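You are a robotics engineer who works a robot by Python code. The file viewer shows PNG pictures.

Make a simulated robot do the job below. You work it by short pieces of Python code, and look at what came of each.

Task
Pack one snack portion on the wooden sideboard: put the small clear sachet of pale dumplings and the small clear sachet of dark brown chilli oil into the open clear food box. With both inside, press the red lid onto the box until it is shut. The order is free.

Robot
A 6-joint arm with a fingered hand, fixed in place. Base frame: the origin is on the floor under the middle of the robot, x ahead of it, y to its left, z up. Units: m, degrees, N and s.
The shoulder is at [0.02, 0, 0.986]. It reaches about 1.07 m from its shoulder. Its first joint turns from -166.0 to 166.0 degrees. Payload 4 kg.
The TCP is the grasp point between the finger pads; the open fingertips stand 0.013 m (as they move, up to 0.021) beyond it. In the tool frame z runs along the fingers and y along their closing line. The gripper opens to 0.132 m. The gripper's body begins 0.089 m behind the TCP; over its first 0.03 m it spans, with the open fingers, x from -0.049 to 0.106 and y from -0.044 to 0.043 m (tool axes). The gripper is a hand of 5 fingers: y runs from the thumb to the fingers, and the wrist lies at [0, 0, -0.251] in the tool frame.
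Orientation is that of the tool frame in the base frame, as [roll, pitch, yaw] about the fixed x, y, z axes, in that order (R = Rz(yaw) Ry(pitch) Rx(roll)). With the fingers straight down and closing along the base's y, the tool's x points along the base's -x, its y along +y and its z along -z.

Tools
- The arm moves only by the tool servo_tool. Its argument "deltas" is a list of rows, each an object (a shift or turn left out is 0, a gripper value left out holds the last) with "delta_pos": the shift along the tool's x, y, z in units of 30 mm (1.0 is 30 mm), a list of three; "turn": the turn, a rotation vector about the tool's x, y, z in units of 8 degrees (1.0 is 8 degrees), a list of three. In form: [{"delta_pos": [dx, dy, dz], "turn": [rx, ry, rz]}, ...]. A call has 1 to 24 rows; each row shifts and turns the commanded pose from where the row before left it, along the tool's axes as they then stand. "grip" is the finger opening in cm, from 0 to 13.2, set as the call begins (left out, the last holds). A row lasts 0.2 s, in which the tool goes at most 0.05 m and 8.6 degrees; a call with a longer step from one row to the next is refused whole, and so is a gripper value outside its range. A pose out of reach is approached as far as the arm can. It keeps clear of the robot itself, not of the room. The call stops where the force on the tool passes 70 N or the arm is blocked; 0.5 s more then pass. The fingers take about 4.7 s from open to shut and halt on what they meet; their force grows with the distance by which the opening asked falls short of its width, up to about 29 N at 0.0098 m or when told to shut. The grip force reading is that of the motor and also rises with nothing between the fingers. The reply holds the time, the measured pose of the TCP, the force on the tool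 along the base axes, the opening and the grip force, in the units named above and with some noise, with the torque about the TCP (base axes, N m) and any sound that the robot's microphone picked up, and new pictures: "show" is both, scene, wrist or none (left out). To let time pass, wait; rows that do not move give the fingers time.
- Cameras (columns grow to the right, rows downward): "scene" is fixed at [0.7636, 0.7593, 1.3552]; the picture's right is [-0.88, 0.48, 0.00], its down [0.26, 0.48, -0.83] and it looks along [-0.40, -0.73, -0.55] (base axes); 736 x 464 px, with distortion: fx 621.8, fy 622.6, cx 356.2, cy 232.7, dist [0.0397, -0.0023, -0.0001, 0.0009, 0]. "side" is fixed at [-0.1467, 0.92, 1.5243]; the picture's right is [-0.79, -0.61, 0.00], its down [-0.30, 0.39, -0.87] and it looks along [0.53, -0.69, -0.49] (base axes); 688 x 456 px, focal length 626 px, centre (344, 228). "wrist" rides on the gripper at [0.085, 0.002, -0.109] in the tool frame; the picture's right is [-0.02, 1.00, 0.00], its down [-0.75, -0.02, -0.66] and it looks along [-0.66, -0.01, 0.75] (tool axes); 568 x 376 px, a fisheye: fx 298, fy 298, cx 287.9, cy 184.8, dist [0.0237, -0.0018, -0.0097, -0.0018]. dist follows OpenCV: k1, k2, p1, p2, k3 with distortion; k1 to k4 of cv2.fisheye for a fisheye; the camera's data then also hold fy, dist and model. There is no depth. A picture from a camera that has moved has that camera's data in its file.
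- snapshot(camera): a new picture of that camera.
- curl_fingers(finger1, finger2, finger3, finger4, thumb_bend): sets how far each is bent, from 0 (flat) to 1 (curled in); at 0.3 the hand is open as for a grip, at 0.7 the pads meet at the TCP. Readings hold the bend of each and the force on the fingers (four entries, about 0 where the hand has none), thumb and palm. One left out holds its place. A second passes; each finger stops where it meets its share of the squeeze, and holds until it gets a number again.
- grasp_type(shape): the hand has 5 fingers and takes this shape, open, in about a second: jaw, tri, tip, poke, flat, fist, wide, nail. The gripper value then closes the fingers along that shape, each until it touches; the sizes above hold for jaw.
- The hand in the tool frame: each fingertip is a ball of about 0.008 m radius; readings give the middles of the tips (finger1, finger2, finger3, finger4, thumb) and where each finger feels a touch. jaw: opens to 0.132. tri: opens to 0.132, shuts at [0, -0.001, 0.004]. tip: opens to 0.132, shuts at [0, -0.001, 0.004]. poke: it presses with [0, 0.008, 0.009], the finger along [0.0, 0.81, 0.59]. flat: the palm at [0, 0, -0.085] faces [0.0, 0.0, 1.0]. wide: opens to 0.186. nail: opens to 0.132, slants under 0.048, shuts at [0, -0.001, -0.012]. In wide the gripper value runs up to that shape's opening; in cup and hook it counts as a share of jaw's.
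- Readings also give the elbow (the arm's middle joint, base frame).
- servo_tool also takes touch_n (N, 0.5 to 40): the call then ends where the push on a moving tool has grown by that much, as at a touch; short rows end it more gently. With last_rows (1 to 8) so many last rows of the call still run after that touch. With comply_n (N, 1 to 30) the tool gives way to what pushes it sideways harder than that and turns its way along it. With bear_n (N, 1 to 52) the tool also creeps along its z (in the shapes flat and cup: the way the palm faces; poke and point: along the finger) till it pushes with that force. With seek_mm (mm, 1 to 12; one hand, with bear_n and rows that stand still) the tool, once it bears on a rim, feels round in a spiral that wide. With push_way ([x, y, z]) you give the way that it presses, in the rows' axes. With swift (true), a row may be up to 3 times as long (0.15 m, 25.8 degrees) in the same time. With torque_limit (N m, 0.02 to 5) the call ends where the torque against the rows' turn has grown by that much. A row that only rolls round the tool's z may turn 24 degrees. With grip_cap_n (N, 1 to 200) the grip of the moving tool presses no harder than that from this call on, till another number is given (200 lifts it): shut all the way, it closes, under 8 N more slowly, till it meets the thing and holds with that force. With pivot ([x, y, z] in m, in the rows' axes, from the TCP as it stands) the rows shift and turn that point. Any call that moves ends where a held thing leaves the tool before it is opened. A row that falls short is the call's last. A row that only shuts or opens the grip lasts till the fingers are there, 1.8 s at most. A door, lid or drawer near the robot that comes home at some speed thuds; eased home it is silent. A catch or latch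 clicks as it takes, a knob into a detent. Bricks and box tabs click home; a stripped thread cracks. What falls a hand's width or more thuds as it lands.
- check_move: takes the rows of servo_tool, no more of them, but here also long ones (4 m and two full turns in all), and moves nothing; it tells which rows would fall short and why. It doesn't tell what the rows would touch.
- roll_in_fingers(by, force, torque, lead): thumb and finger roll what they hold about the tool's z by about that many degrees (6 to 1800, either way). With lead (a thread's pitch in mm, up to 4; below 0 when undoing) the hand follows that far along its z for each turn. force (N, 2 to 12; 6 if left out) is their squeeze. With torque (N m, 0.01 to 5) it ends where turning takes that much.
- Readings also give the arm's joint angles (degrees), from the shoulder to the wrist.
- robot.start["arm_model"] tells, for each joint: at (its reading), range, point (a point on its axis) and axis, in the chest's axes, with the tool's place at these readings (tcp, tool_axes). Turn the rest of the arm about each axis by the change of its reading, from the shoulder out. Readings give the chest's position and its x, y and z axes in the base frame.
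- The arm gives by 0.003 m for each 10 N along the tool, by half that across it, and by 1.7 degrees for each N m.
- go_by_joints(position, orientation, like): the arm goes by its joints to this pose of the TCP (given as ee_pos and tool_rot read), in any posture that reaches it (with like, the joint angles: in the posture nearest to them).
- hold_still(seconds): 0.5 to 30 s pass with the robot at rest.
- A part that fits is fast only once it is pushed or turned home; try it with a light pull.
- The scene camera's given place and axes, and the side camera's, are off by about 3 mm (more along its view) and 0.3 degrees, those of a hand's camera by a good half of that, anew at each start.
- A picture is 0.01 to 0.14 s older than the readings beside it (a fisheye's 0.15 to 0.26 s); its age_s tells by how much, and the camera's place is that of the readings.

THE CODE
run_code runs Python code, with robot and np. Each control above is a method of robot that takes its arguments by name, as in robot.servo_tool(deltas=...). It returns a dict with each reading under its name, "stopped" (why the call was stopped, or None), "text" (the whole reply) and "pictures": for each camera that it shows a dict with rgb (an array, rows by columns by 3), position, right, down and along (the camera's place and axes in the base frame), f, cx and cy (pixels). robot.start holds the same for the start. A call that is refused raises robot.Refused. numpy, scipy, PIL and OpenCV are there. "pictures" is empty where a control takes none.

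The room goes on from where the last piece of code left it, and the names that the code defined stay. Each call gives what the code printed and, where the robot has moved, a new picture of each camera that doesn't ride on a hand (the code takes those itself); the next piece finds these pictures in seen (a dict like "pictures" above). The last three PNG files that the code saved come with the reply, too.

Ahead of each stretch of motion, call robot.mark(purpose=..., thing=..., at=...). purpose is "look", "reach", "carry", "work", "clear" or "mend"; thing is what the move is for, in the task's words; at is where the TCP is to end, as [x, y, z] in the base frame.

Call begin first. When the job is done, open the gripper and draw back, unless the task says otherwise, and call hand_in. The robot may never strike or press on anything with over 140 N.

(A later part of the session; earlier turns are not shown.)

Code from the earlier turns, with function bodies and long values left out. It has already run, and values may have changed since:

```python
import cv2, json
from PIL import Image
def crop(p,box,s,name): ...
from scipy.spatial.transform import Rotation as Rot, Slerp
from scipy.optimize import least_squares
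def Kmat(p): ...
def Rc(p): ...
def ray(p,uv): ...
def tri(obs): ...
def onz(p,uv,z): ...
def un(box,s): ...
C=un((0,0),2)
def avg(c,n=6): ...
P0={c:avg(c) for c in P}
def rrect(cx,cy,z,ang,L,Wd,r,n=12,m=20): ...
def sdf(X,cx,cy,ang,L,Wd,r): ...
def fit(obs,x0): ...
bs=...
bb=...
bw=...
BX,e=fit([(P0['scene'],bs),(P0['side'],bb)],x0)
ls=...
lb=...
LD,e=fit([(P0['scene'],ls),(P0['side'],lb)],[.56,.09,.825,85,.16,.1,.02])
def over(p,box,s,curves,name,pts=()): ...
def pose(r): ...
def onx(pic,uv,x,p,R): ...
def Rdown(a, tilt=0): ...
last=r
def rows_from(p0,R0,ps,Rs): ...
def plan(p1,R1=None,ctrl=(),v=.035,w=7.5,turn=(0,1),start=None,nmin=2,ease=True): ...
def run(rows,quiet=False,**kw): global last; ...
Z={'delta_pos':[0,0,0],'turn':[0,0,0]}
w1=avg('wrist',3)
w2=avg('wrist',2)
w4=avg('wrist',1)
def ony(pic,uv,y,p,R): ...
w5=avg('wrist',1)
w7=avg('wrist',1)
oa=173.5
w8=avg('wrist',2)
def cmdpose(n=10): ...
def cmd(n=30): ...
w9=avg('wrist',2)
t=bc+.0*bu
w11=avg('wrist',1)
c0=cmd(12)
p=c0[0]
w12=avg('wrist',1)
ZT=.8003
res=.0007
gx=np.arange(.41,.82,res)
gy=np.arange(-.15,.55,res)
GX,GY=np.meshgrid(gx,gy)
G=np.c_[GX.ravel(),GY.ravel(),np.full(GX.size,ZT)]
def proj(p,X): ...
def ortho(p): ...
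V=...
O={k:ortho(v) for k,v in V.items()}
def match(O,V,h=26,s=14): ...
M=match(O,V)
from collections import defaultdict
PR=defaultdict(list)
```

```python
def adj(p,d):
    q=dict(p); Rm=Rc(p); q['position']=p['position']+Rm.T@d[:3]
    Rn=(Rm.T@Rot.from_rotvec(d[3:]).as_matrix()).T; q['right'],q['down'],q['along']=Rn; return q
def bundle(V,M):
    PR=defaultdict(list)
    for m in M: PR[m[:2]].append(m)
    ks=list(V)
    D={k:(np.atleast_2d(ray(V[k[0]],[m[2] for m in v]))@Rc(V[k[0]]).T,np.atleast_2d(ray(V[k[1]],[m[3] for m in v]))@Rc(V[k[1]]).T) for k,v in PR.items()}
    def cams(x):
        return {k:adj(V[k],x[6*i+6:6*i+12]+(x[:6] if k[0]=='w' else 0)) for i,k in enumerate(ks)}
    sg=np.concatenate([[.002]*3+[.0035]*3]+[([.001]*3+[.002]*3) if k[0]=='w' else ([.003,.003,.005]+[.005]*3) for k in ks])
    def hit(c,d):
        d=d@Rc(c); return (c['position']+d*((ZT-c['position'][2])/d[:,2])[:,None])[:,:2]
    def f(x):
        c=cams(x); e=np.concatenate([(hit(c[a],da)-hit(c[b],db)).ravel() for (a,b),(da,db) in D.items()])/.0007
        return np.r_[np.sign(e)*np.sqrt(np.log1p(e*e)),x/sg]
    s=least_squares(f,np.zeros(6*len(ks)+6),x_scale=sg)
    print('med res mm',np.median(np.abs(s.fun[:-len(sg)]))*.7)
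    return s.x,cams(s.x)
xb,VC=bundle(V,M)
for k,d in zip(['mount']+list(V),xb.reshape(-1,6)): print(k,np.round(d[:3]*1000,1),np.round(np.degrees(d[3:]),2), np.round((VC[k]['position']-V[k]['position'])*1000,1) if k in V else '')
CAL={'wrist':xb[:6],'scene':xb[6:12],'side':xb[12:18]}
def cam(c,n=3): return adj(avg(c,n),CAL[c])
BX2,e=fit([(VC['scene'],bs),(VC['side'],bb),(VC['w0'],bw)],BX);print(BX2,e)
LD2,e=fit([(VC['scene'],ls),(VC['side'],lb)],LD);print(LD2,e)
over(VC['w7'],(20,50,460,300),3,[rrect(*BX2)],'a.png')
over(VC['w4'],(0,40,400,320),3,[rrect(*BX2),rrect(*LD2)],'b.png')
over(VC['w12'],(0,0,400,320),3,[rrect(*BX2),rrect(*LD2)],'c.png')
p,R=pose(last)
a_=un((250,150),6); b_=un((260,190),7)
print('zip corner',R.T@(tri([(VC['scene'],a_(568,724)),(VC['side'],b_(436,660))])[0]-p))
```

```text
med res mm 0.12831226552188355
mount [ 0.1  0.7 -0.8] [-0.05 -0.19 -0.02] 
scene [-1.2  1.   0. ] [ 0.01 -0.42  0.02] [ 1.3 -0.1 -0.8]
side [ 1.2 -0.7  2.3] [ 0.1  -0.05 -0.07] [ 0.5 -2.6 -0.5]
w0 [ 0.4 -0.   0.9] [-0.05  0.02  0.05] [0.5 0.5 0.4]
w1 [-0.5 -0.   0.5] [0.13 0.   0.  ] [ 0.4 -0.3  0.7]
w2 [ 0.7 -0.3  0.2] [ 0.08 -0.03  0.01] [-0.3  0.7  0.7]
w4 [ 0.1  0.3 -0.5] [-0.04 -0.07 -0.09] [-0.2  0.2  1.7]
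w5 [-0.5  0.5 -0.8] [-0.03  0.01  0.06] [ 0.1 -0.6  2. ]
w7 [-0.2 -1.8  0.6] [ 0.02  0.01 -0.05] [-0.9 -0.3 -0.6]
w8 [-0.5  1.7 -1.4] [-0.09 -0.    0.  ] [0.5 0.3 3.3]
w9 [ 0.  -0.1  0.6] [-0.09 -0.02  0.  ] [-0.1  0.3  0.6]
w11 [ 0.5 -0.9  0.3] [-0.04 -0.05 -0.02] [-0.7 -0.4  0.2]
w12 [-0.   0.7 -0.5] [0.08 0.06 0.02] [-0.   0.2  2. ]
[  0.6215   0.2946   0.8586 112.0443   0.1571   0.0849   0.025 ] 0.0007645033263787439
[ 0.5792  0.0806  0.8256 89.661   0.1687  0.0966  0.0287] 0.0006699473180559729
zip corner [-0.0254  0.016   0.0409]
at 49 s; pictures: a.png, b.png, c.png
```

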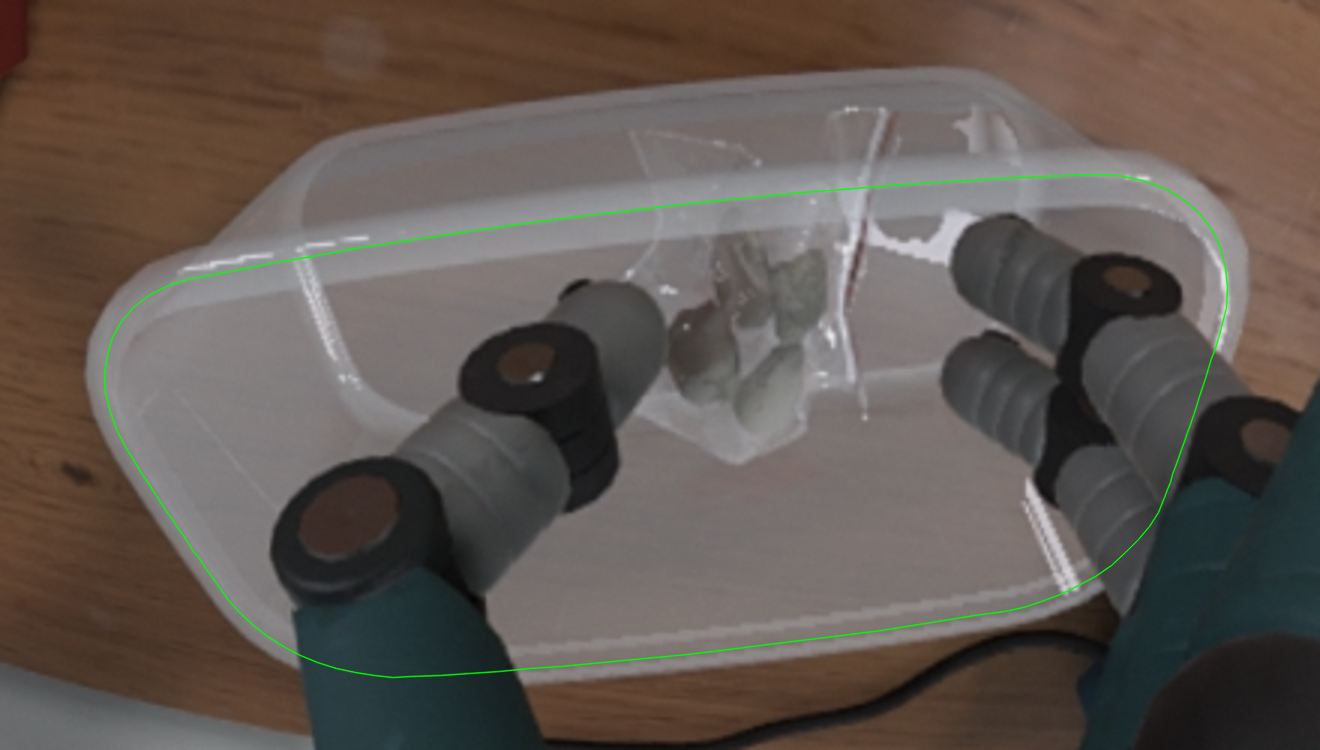

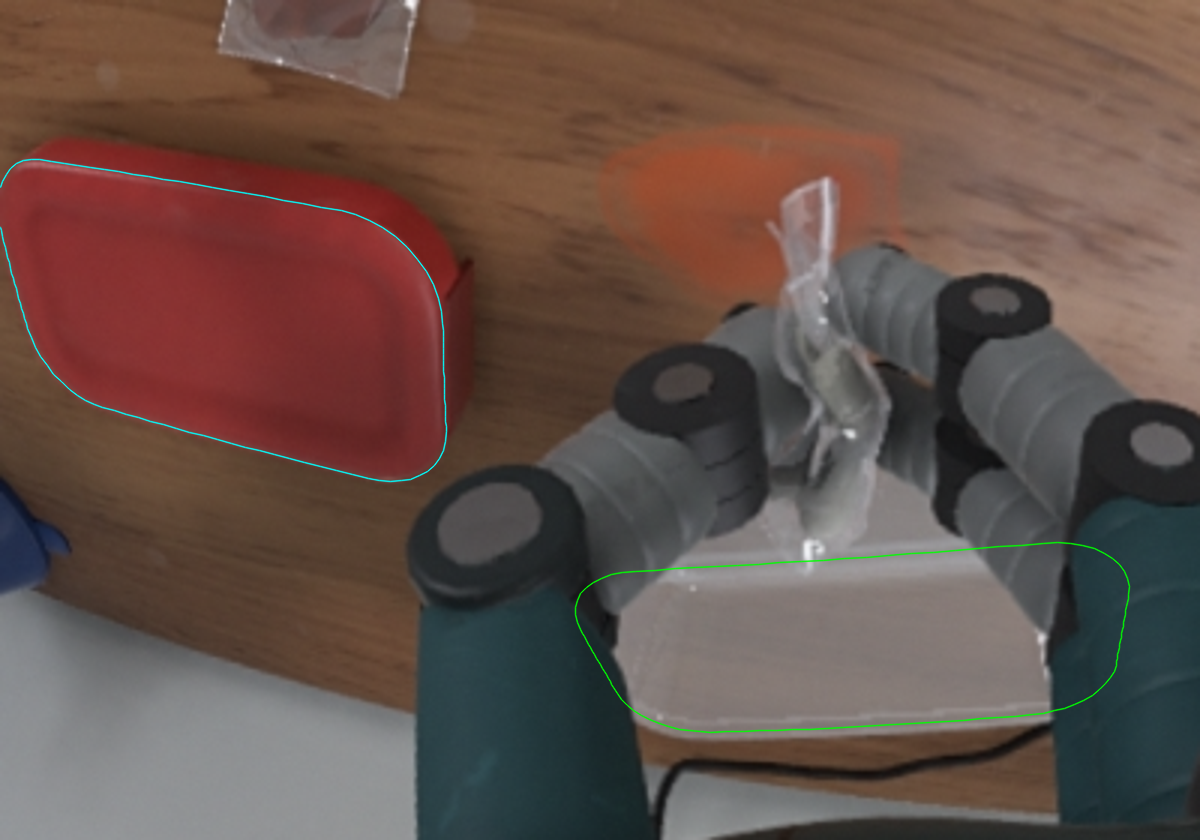

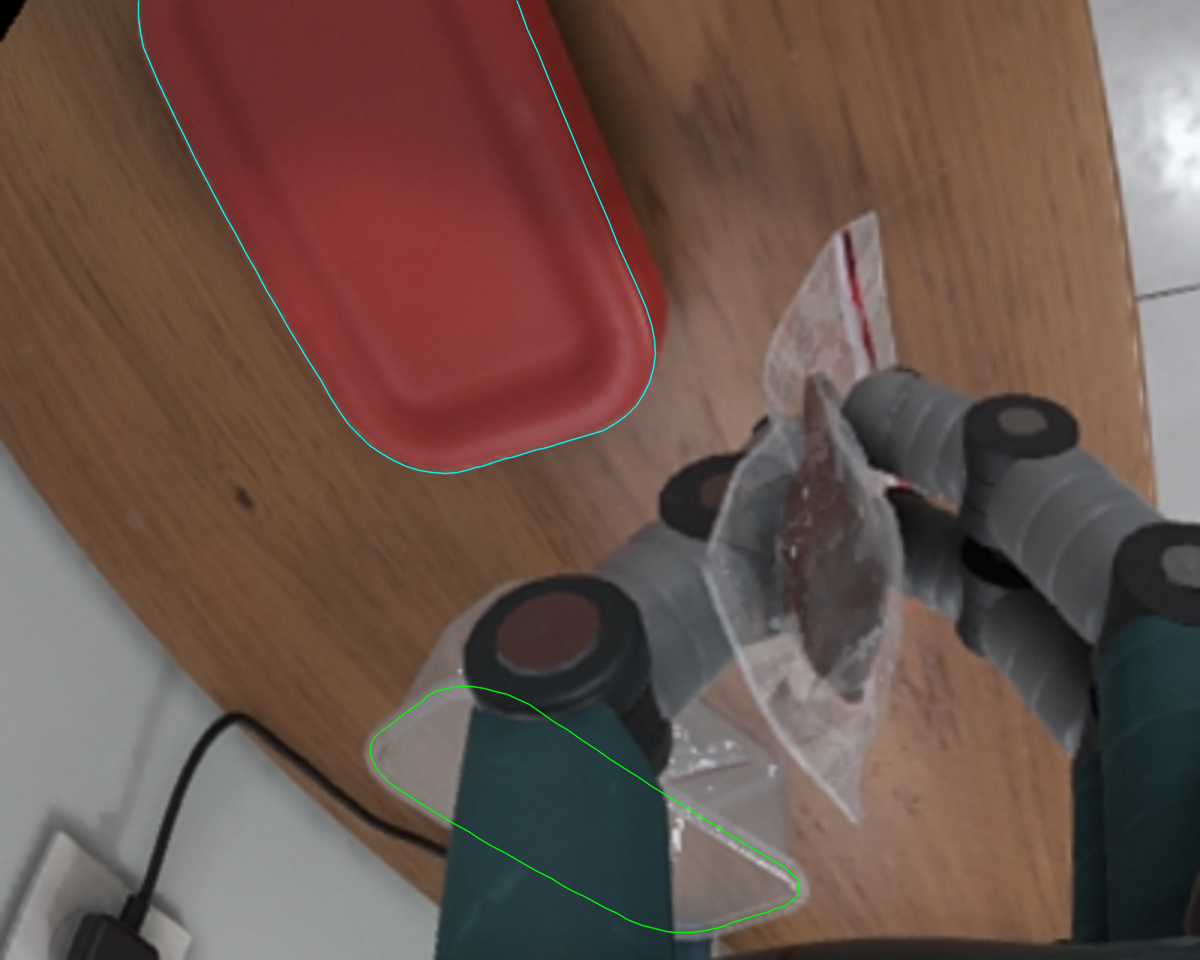

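```python
bc=np.array([0.6212,0.2952]); ba=112.; bu=np.array([np.cos(np.radians(ba)),np.sin(np.radians(ba))]); bn=np.array([-bu[1],bu[0]])
t=bc+.016*bu-.002*bn
robot.mark(purpose='carry',thing='sachet of dark brown chilli oil',at=[*t,0.848])
R1=Rdown(ba,12); c0=cmd(20)
r=run(plan([*t,.885],R1,ctrl=[[.52,.19,.945],[*t,.965],[*t,.94]],v=.022,w=6,turn=(0,.8),start=c0),quiet=True); print(r['stopped'],r['ee_pos'],r['force'],r['bend'],r['grip_force'])
w13=avg('wrist',1); crop(w13,(0,0,568,376),2,'b.png')
if not r['stopped']:
    r=run(plan([*t,.848],R1,v=.005,start=(np.array([*t,.885]),R1)),touch_n=2)
w14=avg('wrist',1); crop(w14,(0,0,568,376),2,'c.png')
over(cam('scene',2),(180,290,380,464),5,[rrect(*BX2)],'a.png')
```

```text
None [0.6204, 0.3109, 0.8858] [-0.5, -0.7, -0.5] [0.27, 0.68, 0.69, 0.27, 0.7] 7.5
clock: 57.5
ee_pos: [0.6195, 0.3095, 0.8486]
tool_rot: [168.0, 0.0, -158.0]
force: [0.3, 0.0, -0.2]
torque: [0.04, 0.0, -0.01]
opening: 0.0
grip_force: 8.3
shape: tri
bend: [0.27, 0.68, 0.68, 0.27, 0.7]
finger forces: [0.1, 0.0, 0.0, 0.0, 0.0, 0.0]
fingertips: [[0.0352, 0.0768, 0.0037], [0.0126, 0.0096, 0.0068], [-0.012, 0.0101, 0.0072], [-0.0356, 0.0767, 0.0042], [0.0002, -0.0056, 0.0038]]
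joint angles: [-20.5, 47.1, 0.0, 78.2, -20.3, 53.3, -75.1]
joints allow a turn about the tool's z of: [240.0, -90.0]
at 58 s; pictures: scene, side, b.png, c.png, a.png
```

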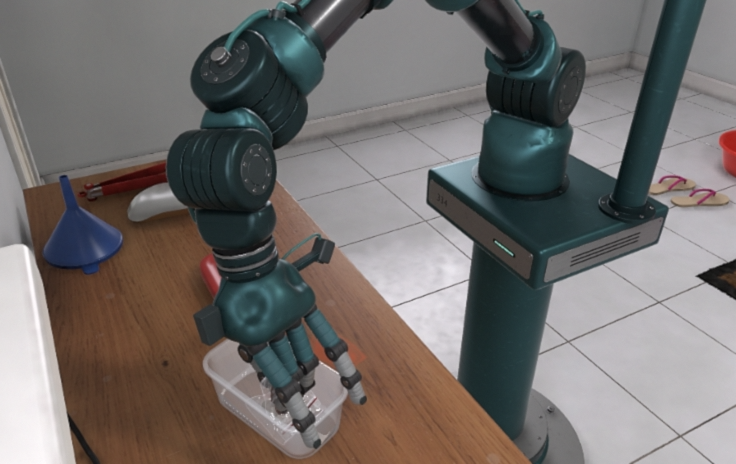

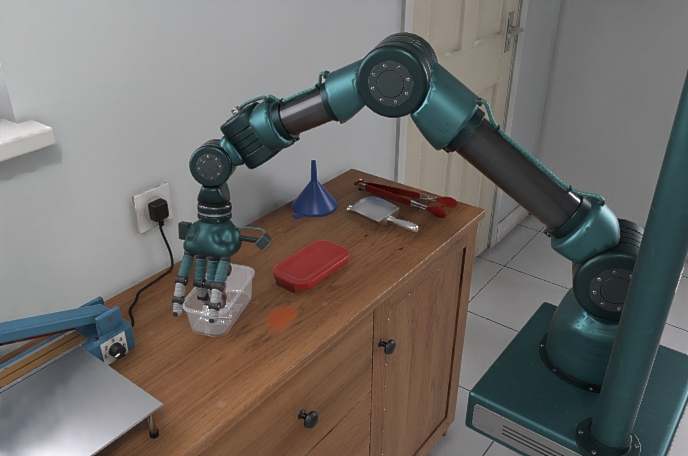

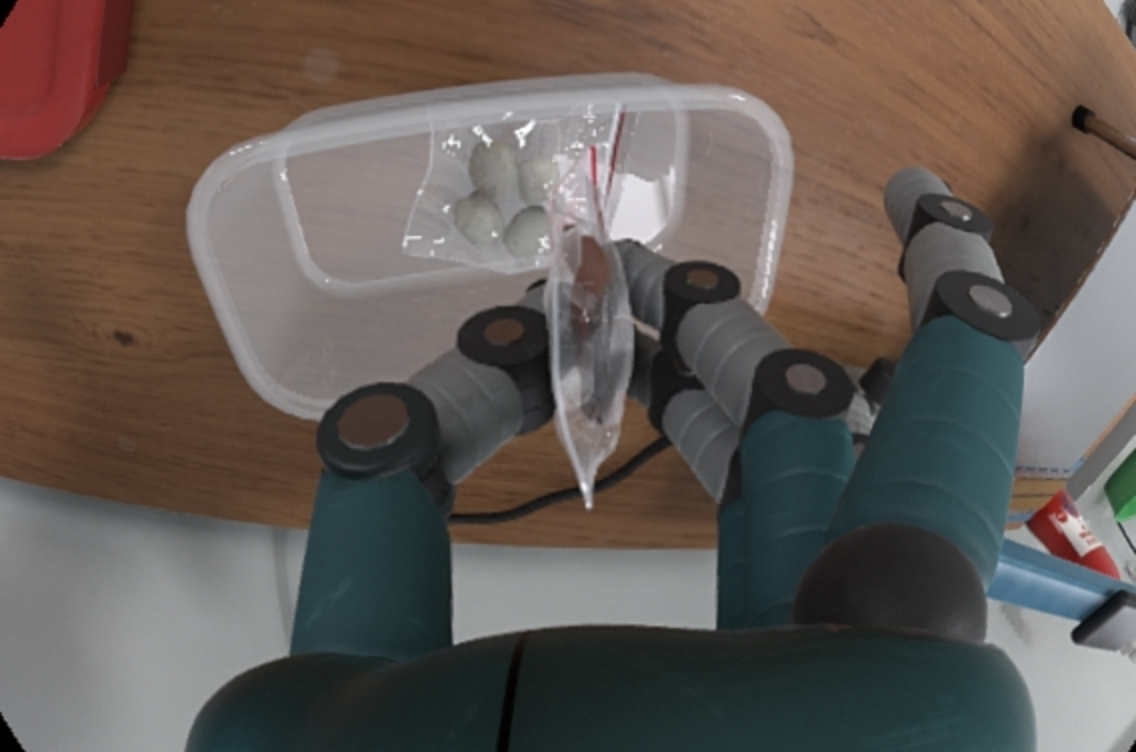

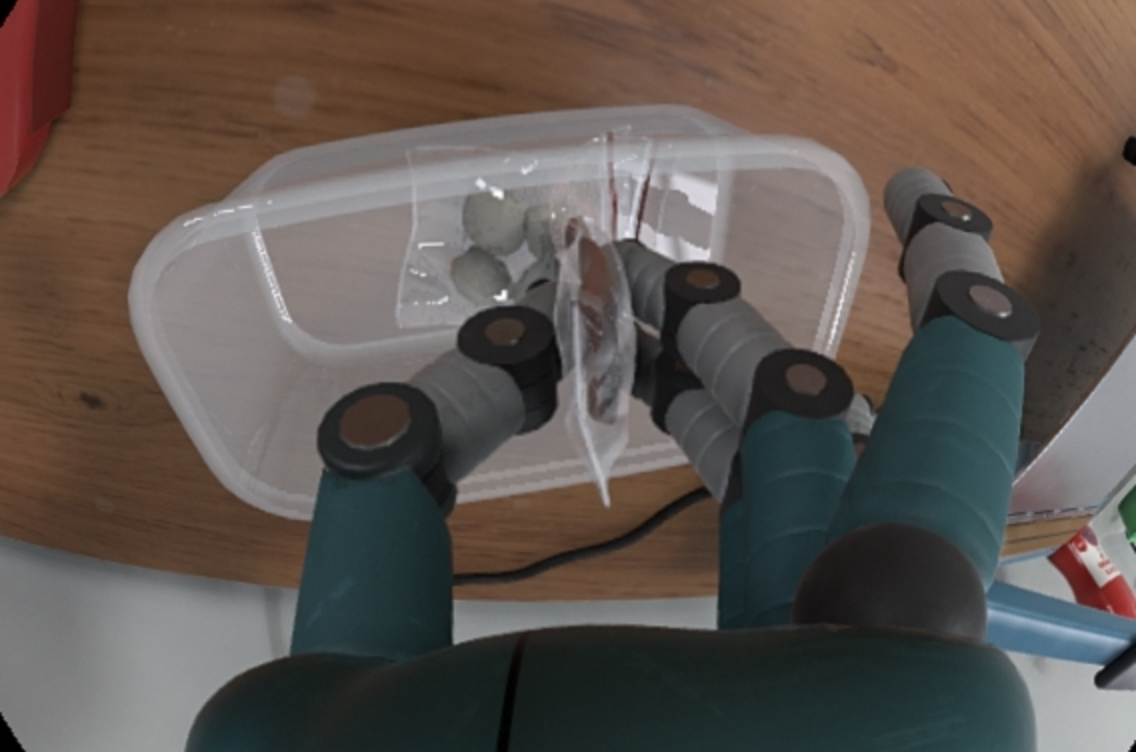

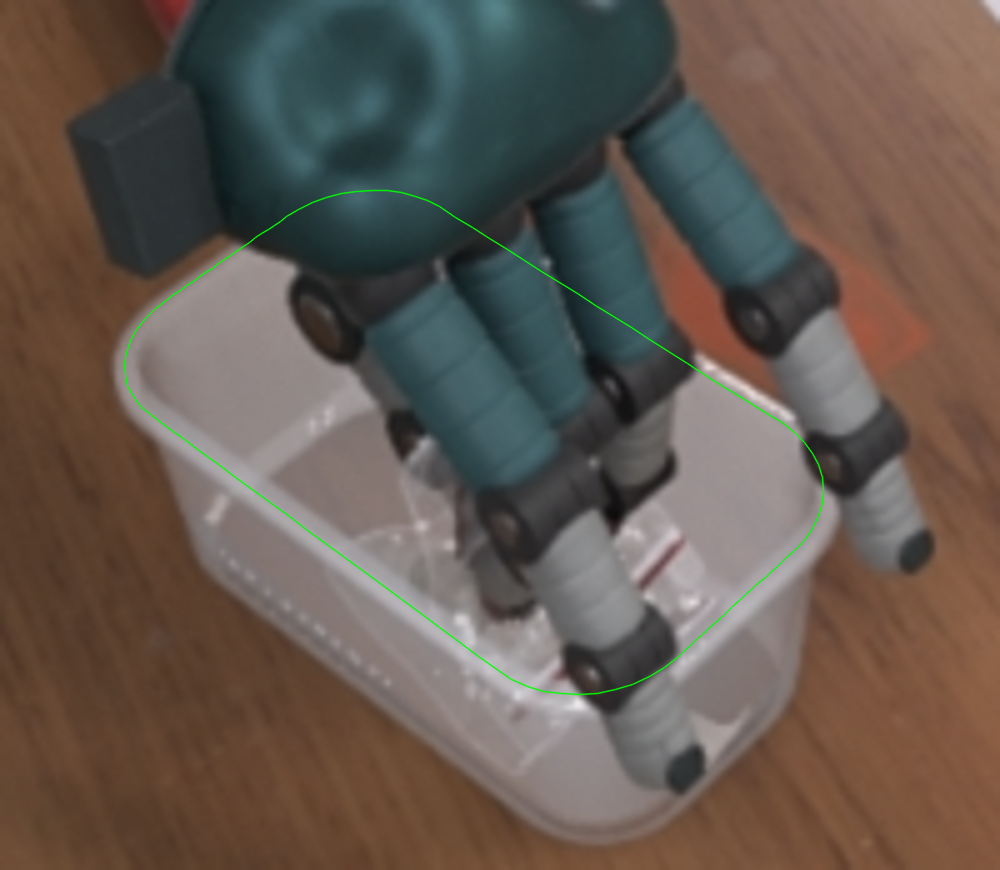

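```python
t1=bc+.000*bu-.001*bn
robot.mark(purpose='clear',thing='sachet of dark brown chilli oil',at=[*t1,0.853])
r=run([Z]*3+plan([*t1,.853],R1,v=.003,start=(np.array([*t,.848]),R1)),grip=6.5)
w15=avg('wrist',1); crop(w15,(0,0,568,376),2,'c.png')
over(cam('scene',2),(180,290,380,464),5,[rrect(*BX2)],'a.png')
over(cam('side',2),(160,230,280,345),7,[rrect(*BX2)],'b.png')
```

```text
clock: 61.7
ee_pos: [0.6248, 0.2955, 0.856]
tool_rot: [168.1, 0.0, -158.0]
force: [0.2, -1.0, 0.1]
torque: [0.0, -0.01, -0.01]
opening: 0.0648
grip_force: 0.1
shape: tri
bend: [0.01, 0.5, 0.5, 0.01, 0.5]
finger forces: [0.0, 0.1, 0.0, 0.0, 0.1, 0.0]
fingertips: [[0.0349, 0.1015, -0.0121], [0.012, 0.04, 0.0049], [-0.0121, 0.0397, 0.0056], [-0.0344, 0.1017, -0.0123], [-0.0001, -0.043, 0.0037]]
joint angles: [-19.1, 46.7, 0.0, 77.9, -20.7, 54.2, -76.0]
joints allow a turn about the tool's z of: [240.0, -90.0]
at 62 s; pictures: scene, side, c.png, a.png, b.png
```

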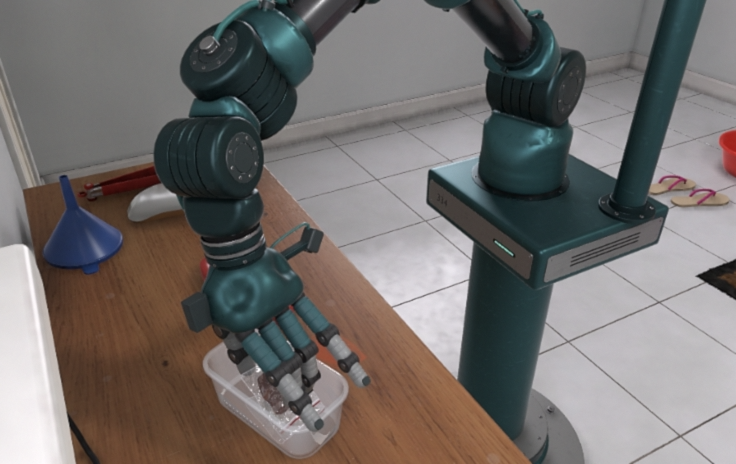

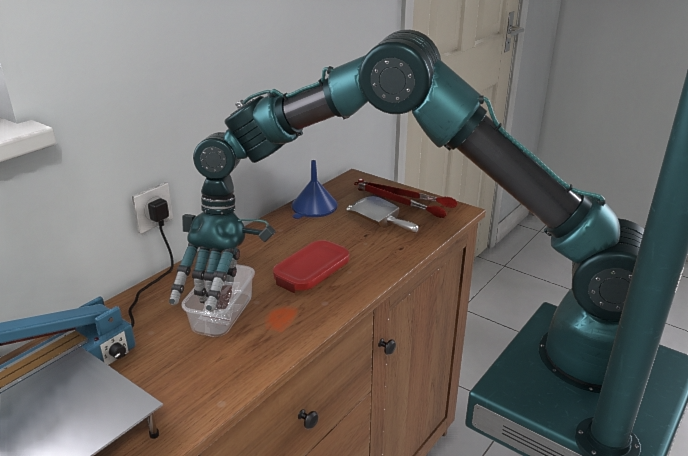

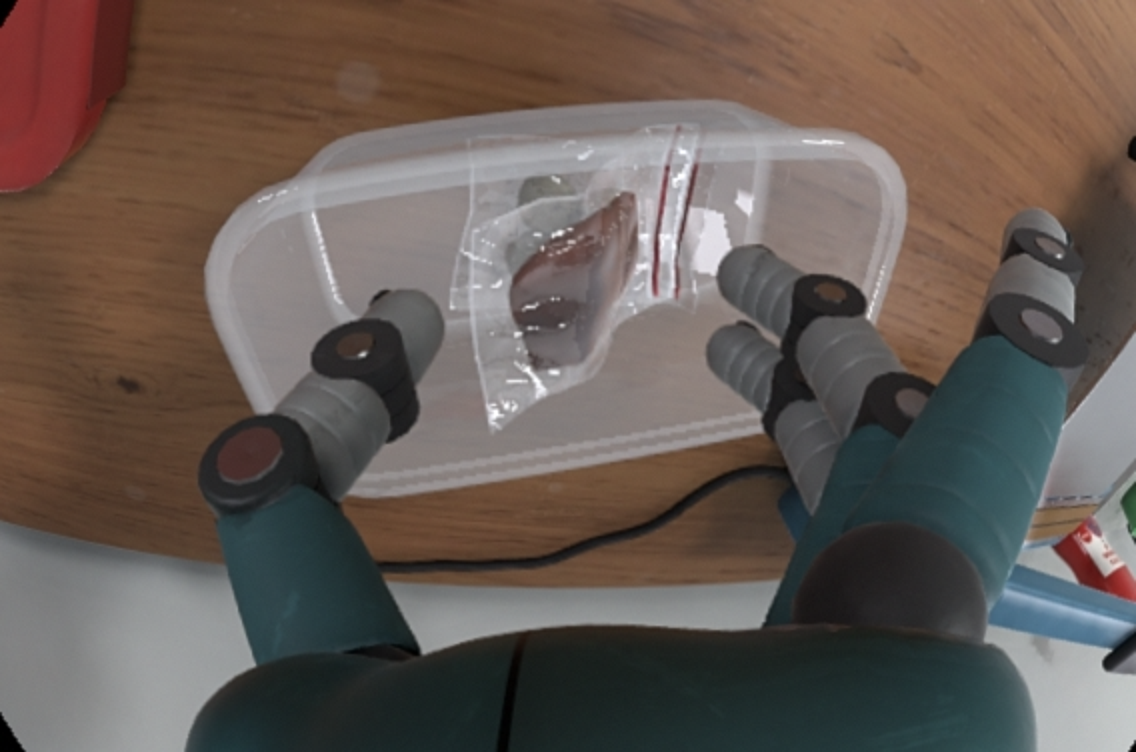

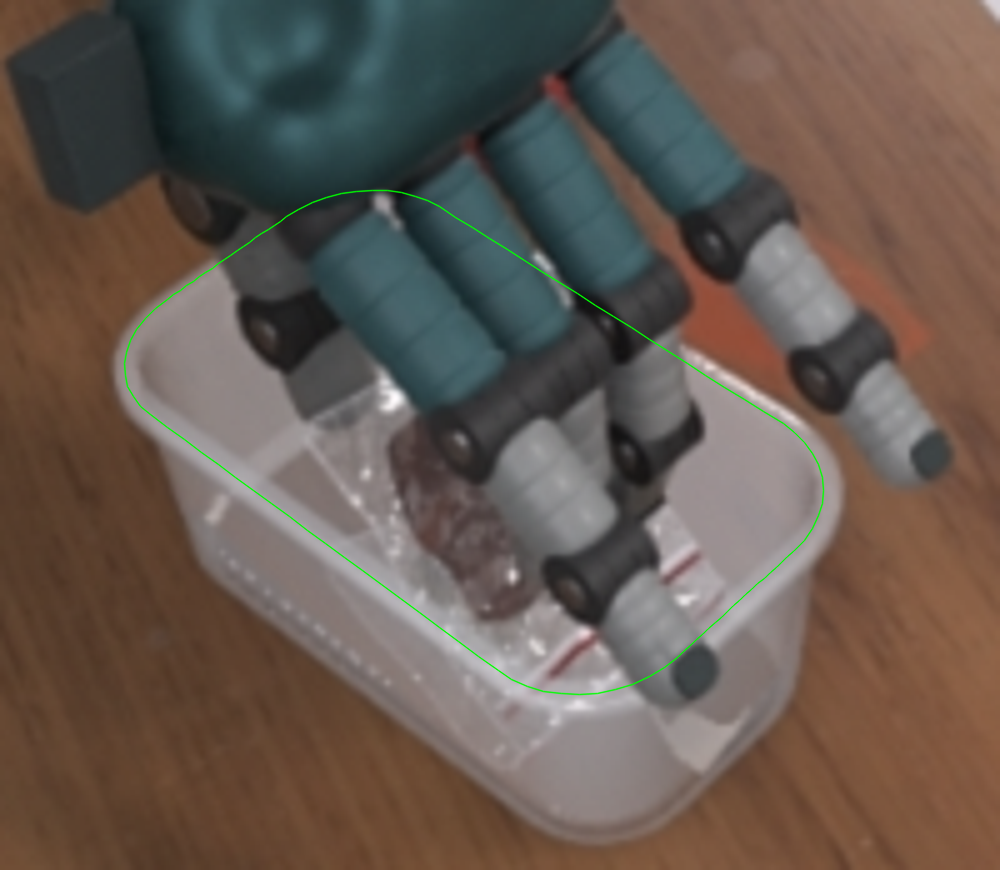

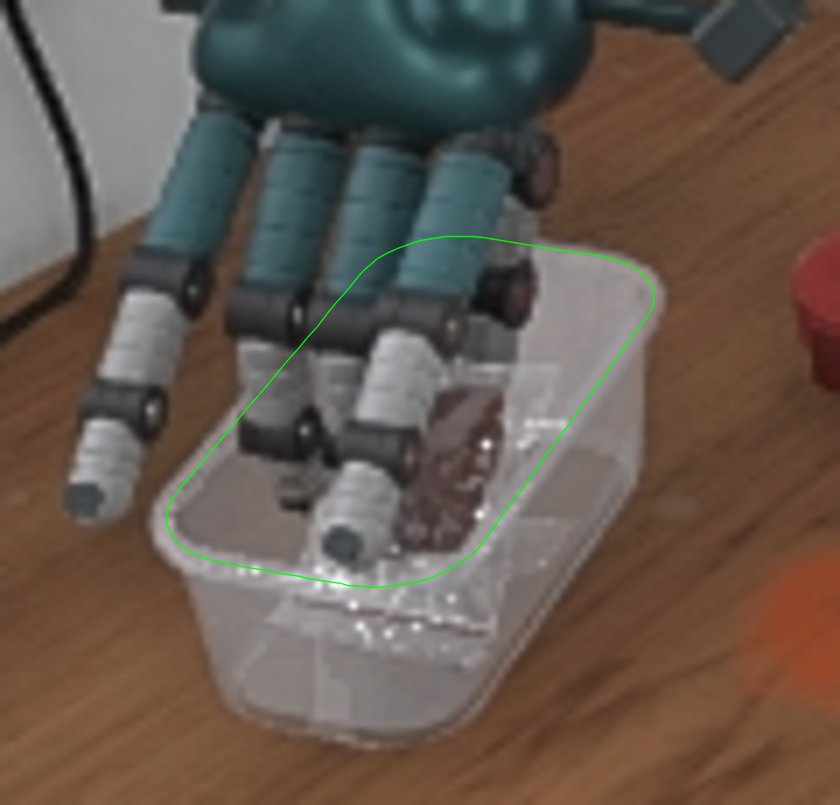

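```python
a_=un((180,290),5); b_=un((160,230),7); wc=adj(w15,CAL['wrist'])
def inbox(X): return np.array([(X[:2]-bc)@bu,(X[:2]-bc)@bn,X[2]])
X,e=tri([(VC['scene'],a_(308,430)),(wc,C(492,432))]);print(inbox(X),e)
X,e=tri([(VC['side'],b_(560,367)),(wc,C(470,228))]);print(inbox(X),e)
p,R=pose(last); print([inbox(p+R@q) for q in np.array(last['fingertips'])])
w16=avg('wrist',1); crop(w16,(0,0,568,376),2,'c.png')
```

```text
[-0.0238 -0.0261  0.862 ] [array([-1.5, -0.8]), array([ 2.6, -2.5])]
[-0.0233  0.0293  0.8605] [array([-0.6, -0.3]), array([-0.8, -3.2])]
[array([0.0958, 0.0314, 0.8888]), array([0.0391, 0.0085, 0.8595]), array([ 0.0389, -0.0156,  0.8587]), array([ 0.0959, -0.0379,  0.889 ]), array([-0.0424, -0.0036,  0.8435])]
at 62 s; pictures: c.png
```

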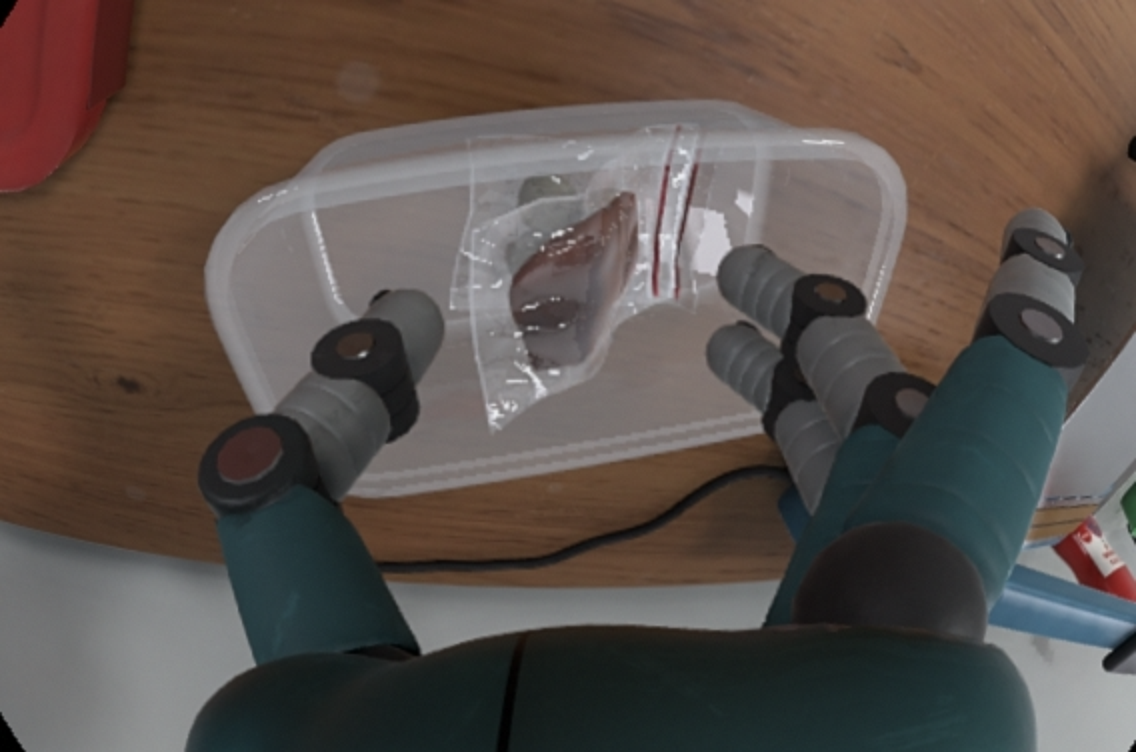

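```python
t2=bc-.03*bu
robot.mark(purpose='clear',thing='sachet of dark brown chilli oil',at=[*t2,0.915])
c0=cmd(20)
r=run(plan([*t2,.915],Rdown(ba-5,6),ctrl=[[*(bc-.008*bu),.895]],v=.015,start=c0,turn=(.4,1)),quiet=True); print(r['stopped'],r['ee_pos'])
robot.mark(purpose='reach',thing='red lid',at=[LD2[0],LD2[1],0.821])
last=r=robot.grasp_type(shape='jaw'); print(r['text'])
w17=cam('wrist',2); s17=cam('scene',4); d17=cam('side',4)
over(w17,(0,0,568,376),2,[rrect(*BX2),rrect(*LD2)],'c.png')
crop(s17,(180,224,420,464),5,'a.png')
crop(d17,(170,225,390,355),6,'b.png')
```

```text
None [0.6317, 0.2664, 0.9158]
clock: 64.5
ee_pos: [0.6317, 0.2664, 0.9158]
tool_rot: [173.8, 0.0, -163.0]
force: [0.1, -1.4, -0.8]
torque: [-0.01, 0.0, -0.02]
opening: 0.1313
grip_force: 0.2
shape: jaw
bend: [0.29, 0.31, 0.31, 0.29, 0.31]
finger forces: [0.1, 0.0, 0.1, 0.0, 0.0, 0.0]
fingertips: [[0.0345, 0.0751, 0.005], [0.012, 0.0718, 0.0057], [-0.0123, 0.0716, 0.0061], [-0.0356, 0.0748, 0.0049], [-0.0001, -0.0732, 0.004]]
joint angles: [-19.6, 41.7, 0.0, 76.5, -12.9, 60.9, -76.1]
elbow: [0.3329, 0.1103, 1.2963]
chest position: [0.0007, -0.0004, 0.9866]
chest axes: [[1.0, 0.0, 0.0], [0.0, 1.0, 0.0], [0.0, 0.0, 1.0]]
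at 64 s; pictures: scene, side, c.png, a.png, b.png
```

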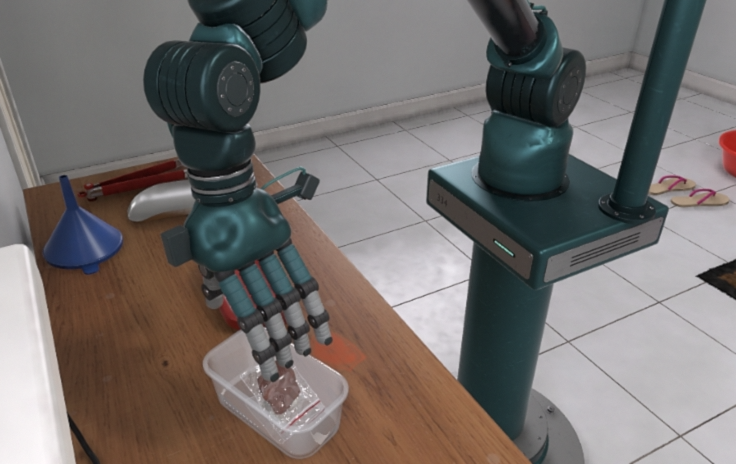

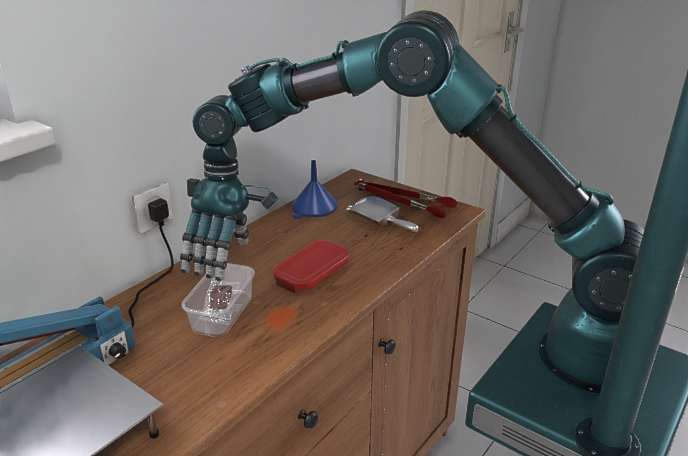

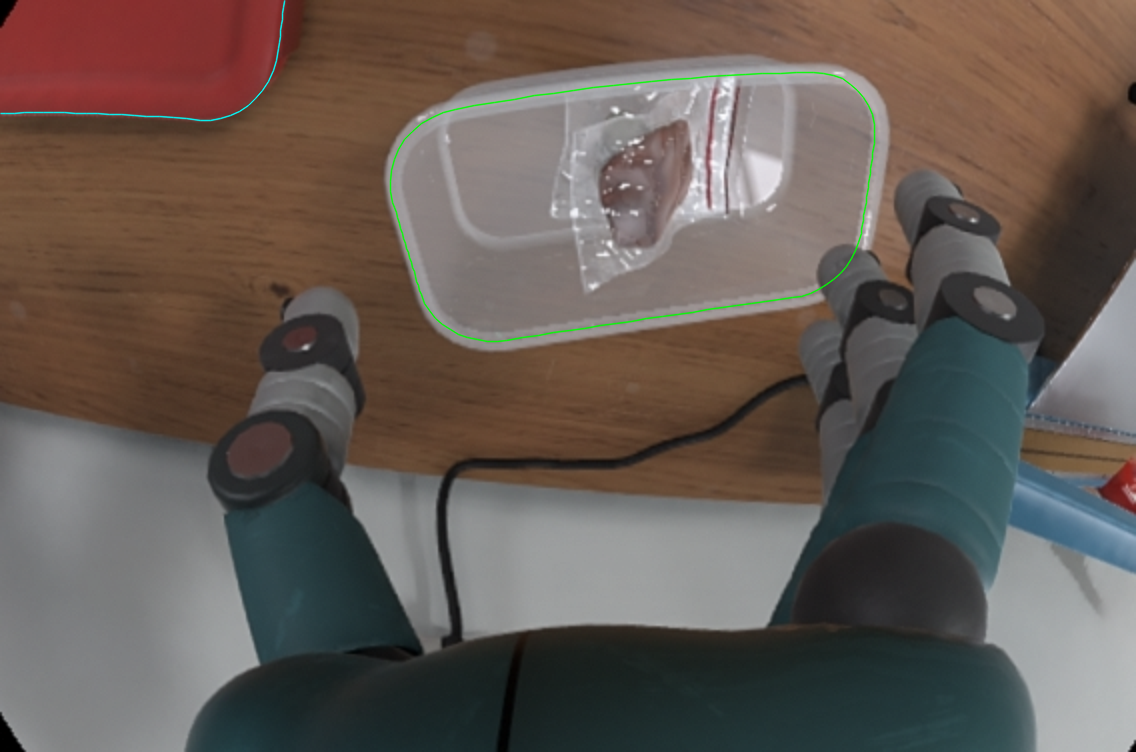

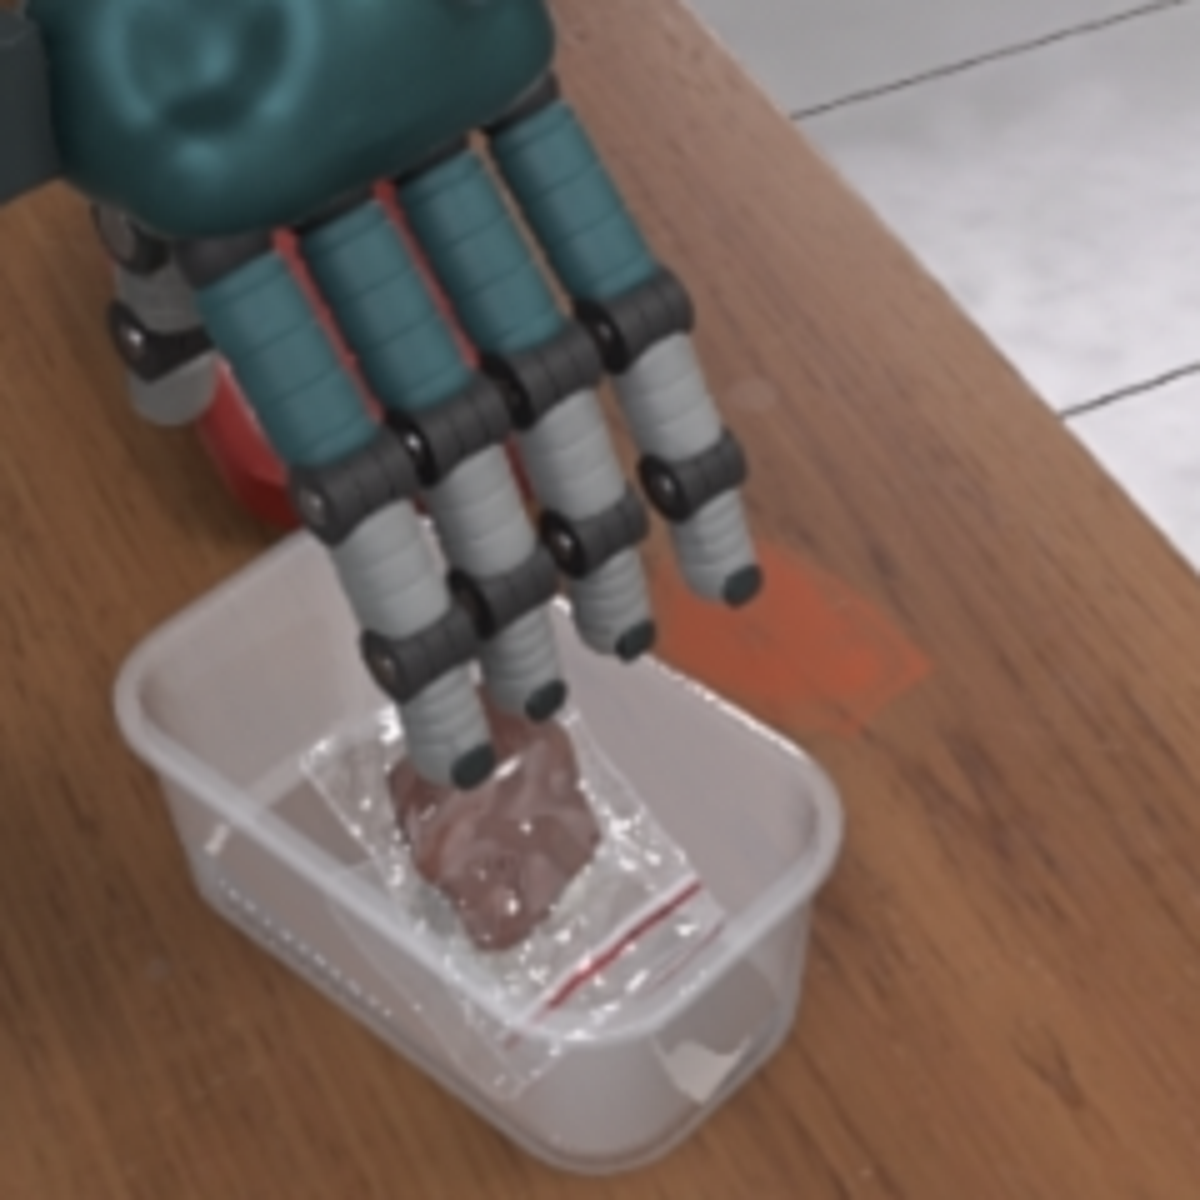

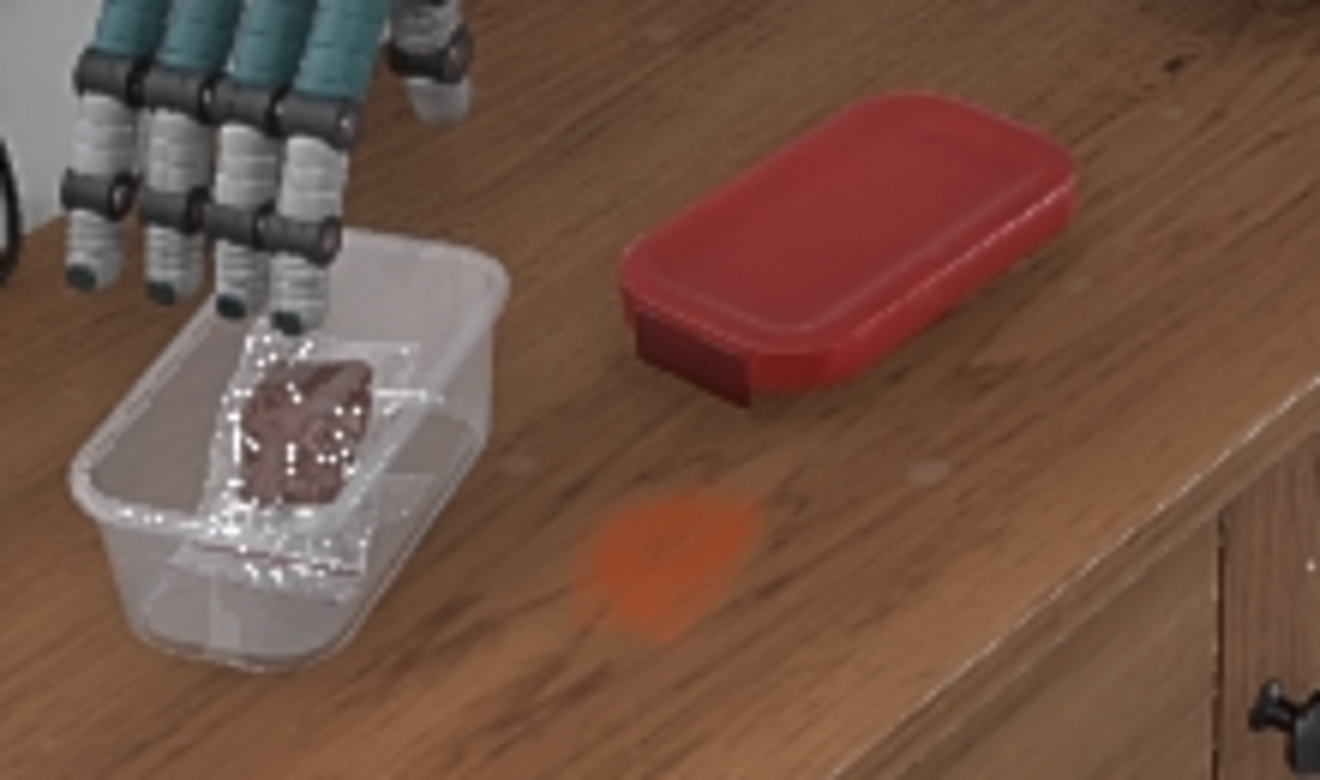

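```python
t3=bc-.012*bu+.073*bn
robot.mark(purpose='work',thing='sachet of dark brown chilli oil',at=[*t3,0.846])
c0=cmd(20); R3=Rdown(22)
rows=plan([*t3,.885],R3,ctrl=[[*t3,.93]],v=.02,start=c0,turn=(0,.9))
print(len(rows),robot.check_move(deltas=rows)['text'])
r=run(rows,quiet=True); print(r['stopped'],r['ee_pos'],r['tool_rot'])
r=run(plan([*t3,.846],R3,v=.005,start=(np.array([*t3,.885]),R3)),touch_n=2)
w18=cam('wrist',1); s18=cam('scene',2); d18=cam('side',2)
over(w18,(0,0,568,376),2,[rrect(*BX2)],'c.png')
crop(s18,(180,224,420,464),4,'a.png')
crop(d18,(170,225,390,355),5,'b.png')
```

```text
15 every row is in reach
fingertips at the last pose, as now bent (base frame): [[0.615, 0.317, 0.88], [0.621, 0.295, 0.879], [0.63, 0.272, 0.879], [0.641, 0.252, 0.88], [0.49, 0.229, 0.881]]
None [0.5583, 0.2563, 0.885] [-179.8, 0.0, 112.1]
clock: 70.1
ee_pos: [0.557, 0.2558, 0.846]
tool_rot: [-179.9, 0.1, 112.2]
force: [0.2, 0.1, -0.4]
torque: [-0.02, -0.01, -0.02]
opening: 0.1319
grip_force: 0.1
shape: jaw
bend: [0.3, 0.3, 0.3, 0.3, 0.3]
finger forces: [0.0, 0.0, 0.0, 0.1, 0.1, 0.1]
fingertips: [[0.0347, 0.0741, 0.0043], [0.0116, 0.074, 0.0045], [-0.0125, 0.0725, 0.0058], [-0.0346, 0.0742, 0.0054], [0.0001, -0.0772, 0.0031]]
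joint angles: [-25.5, 38.2, 0.0, 96.1, 0.1, 45.9, 3.2]
joints allow a turn about the tool's z of: [160.0, -170.0]
at 70 s; pictures: scene, side, c.png, a.png, b.png
```

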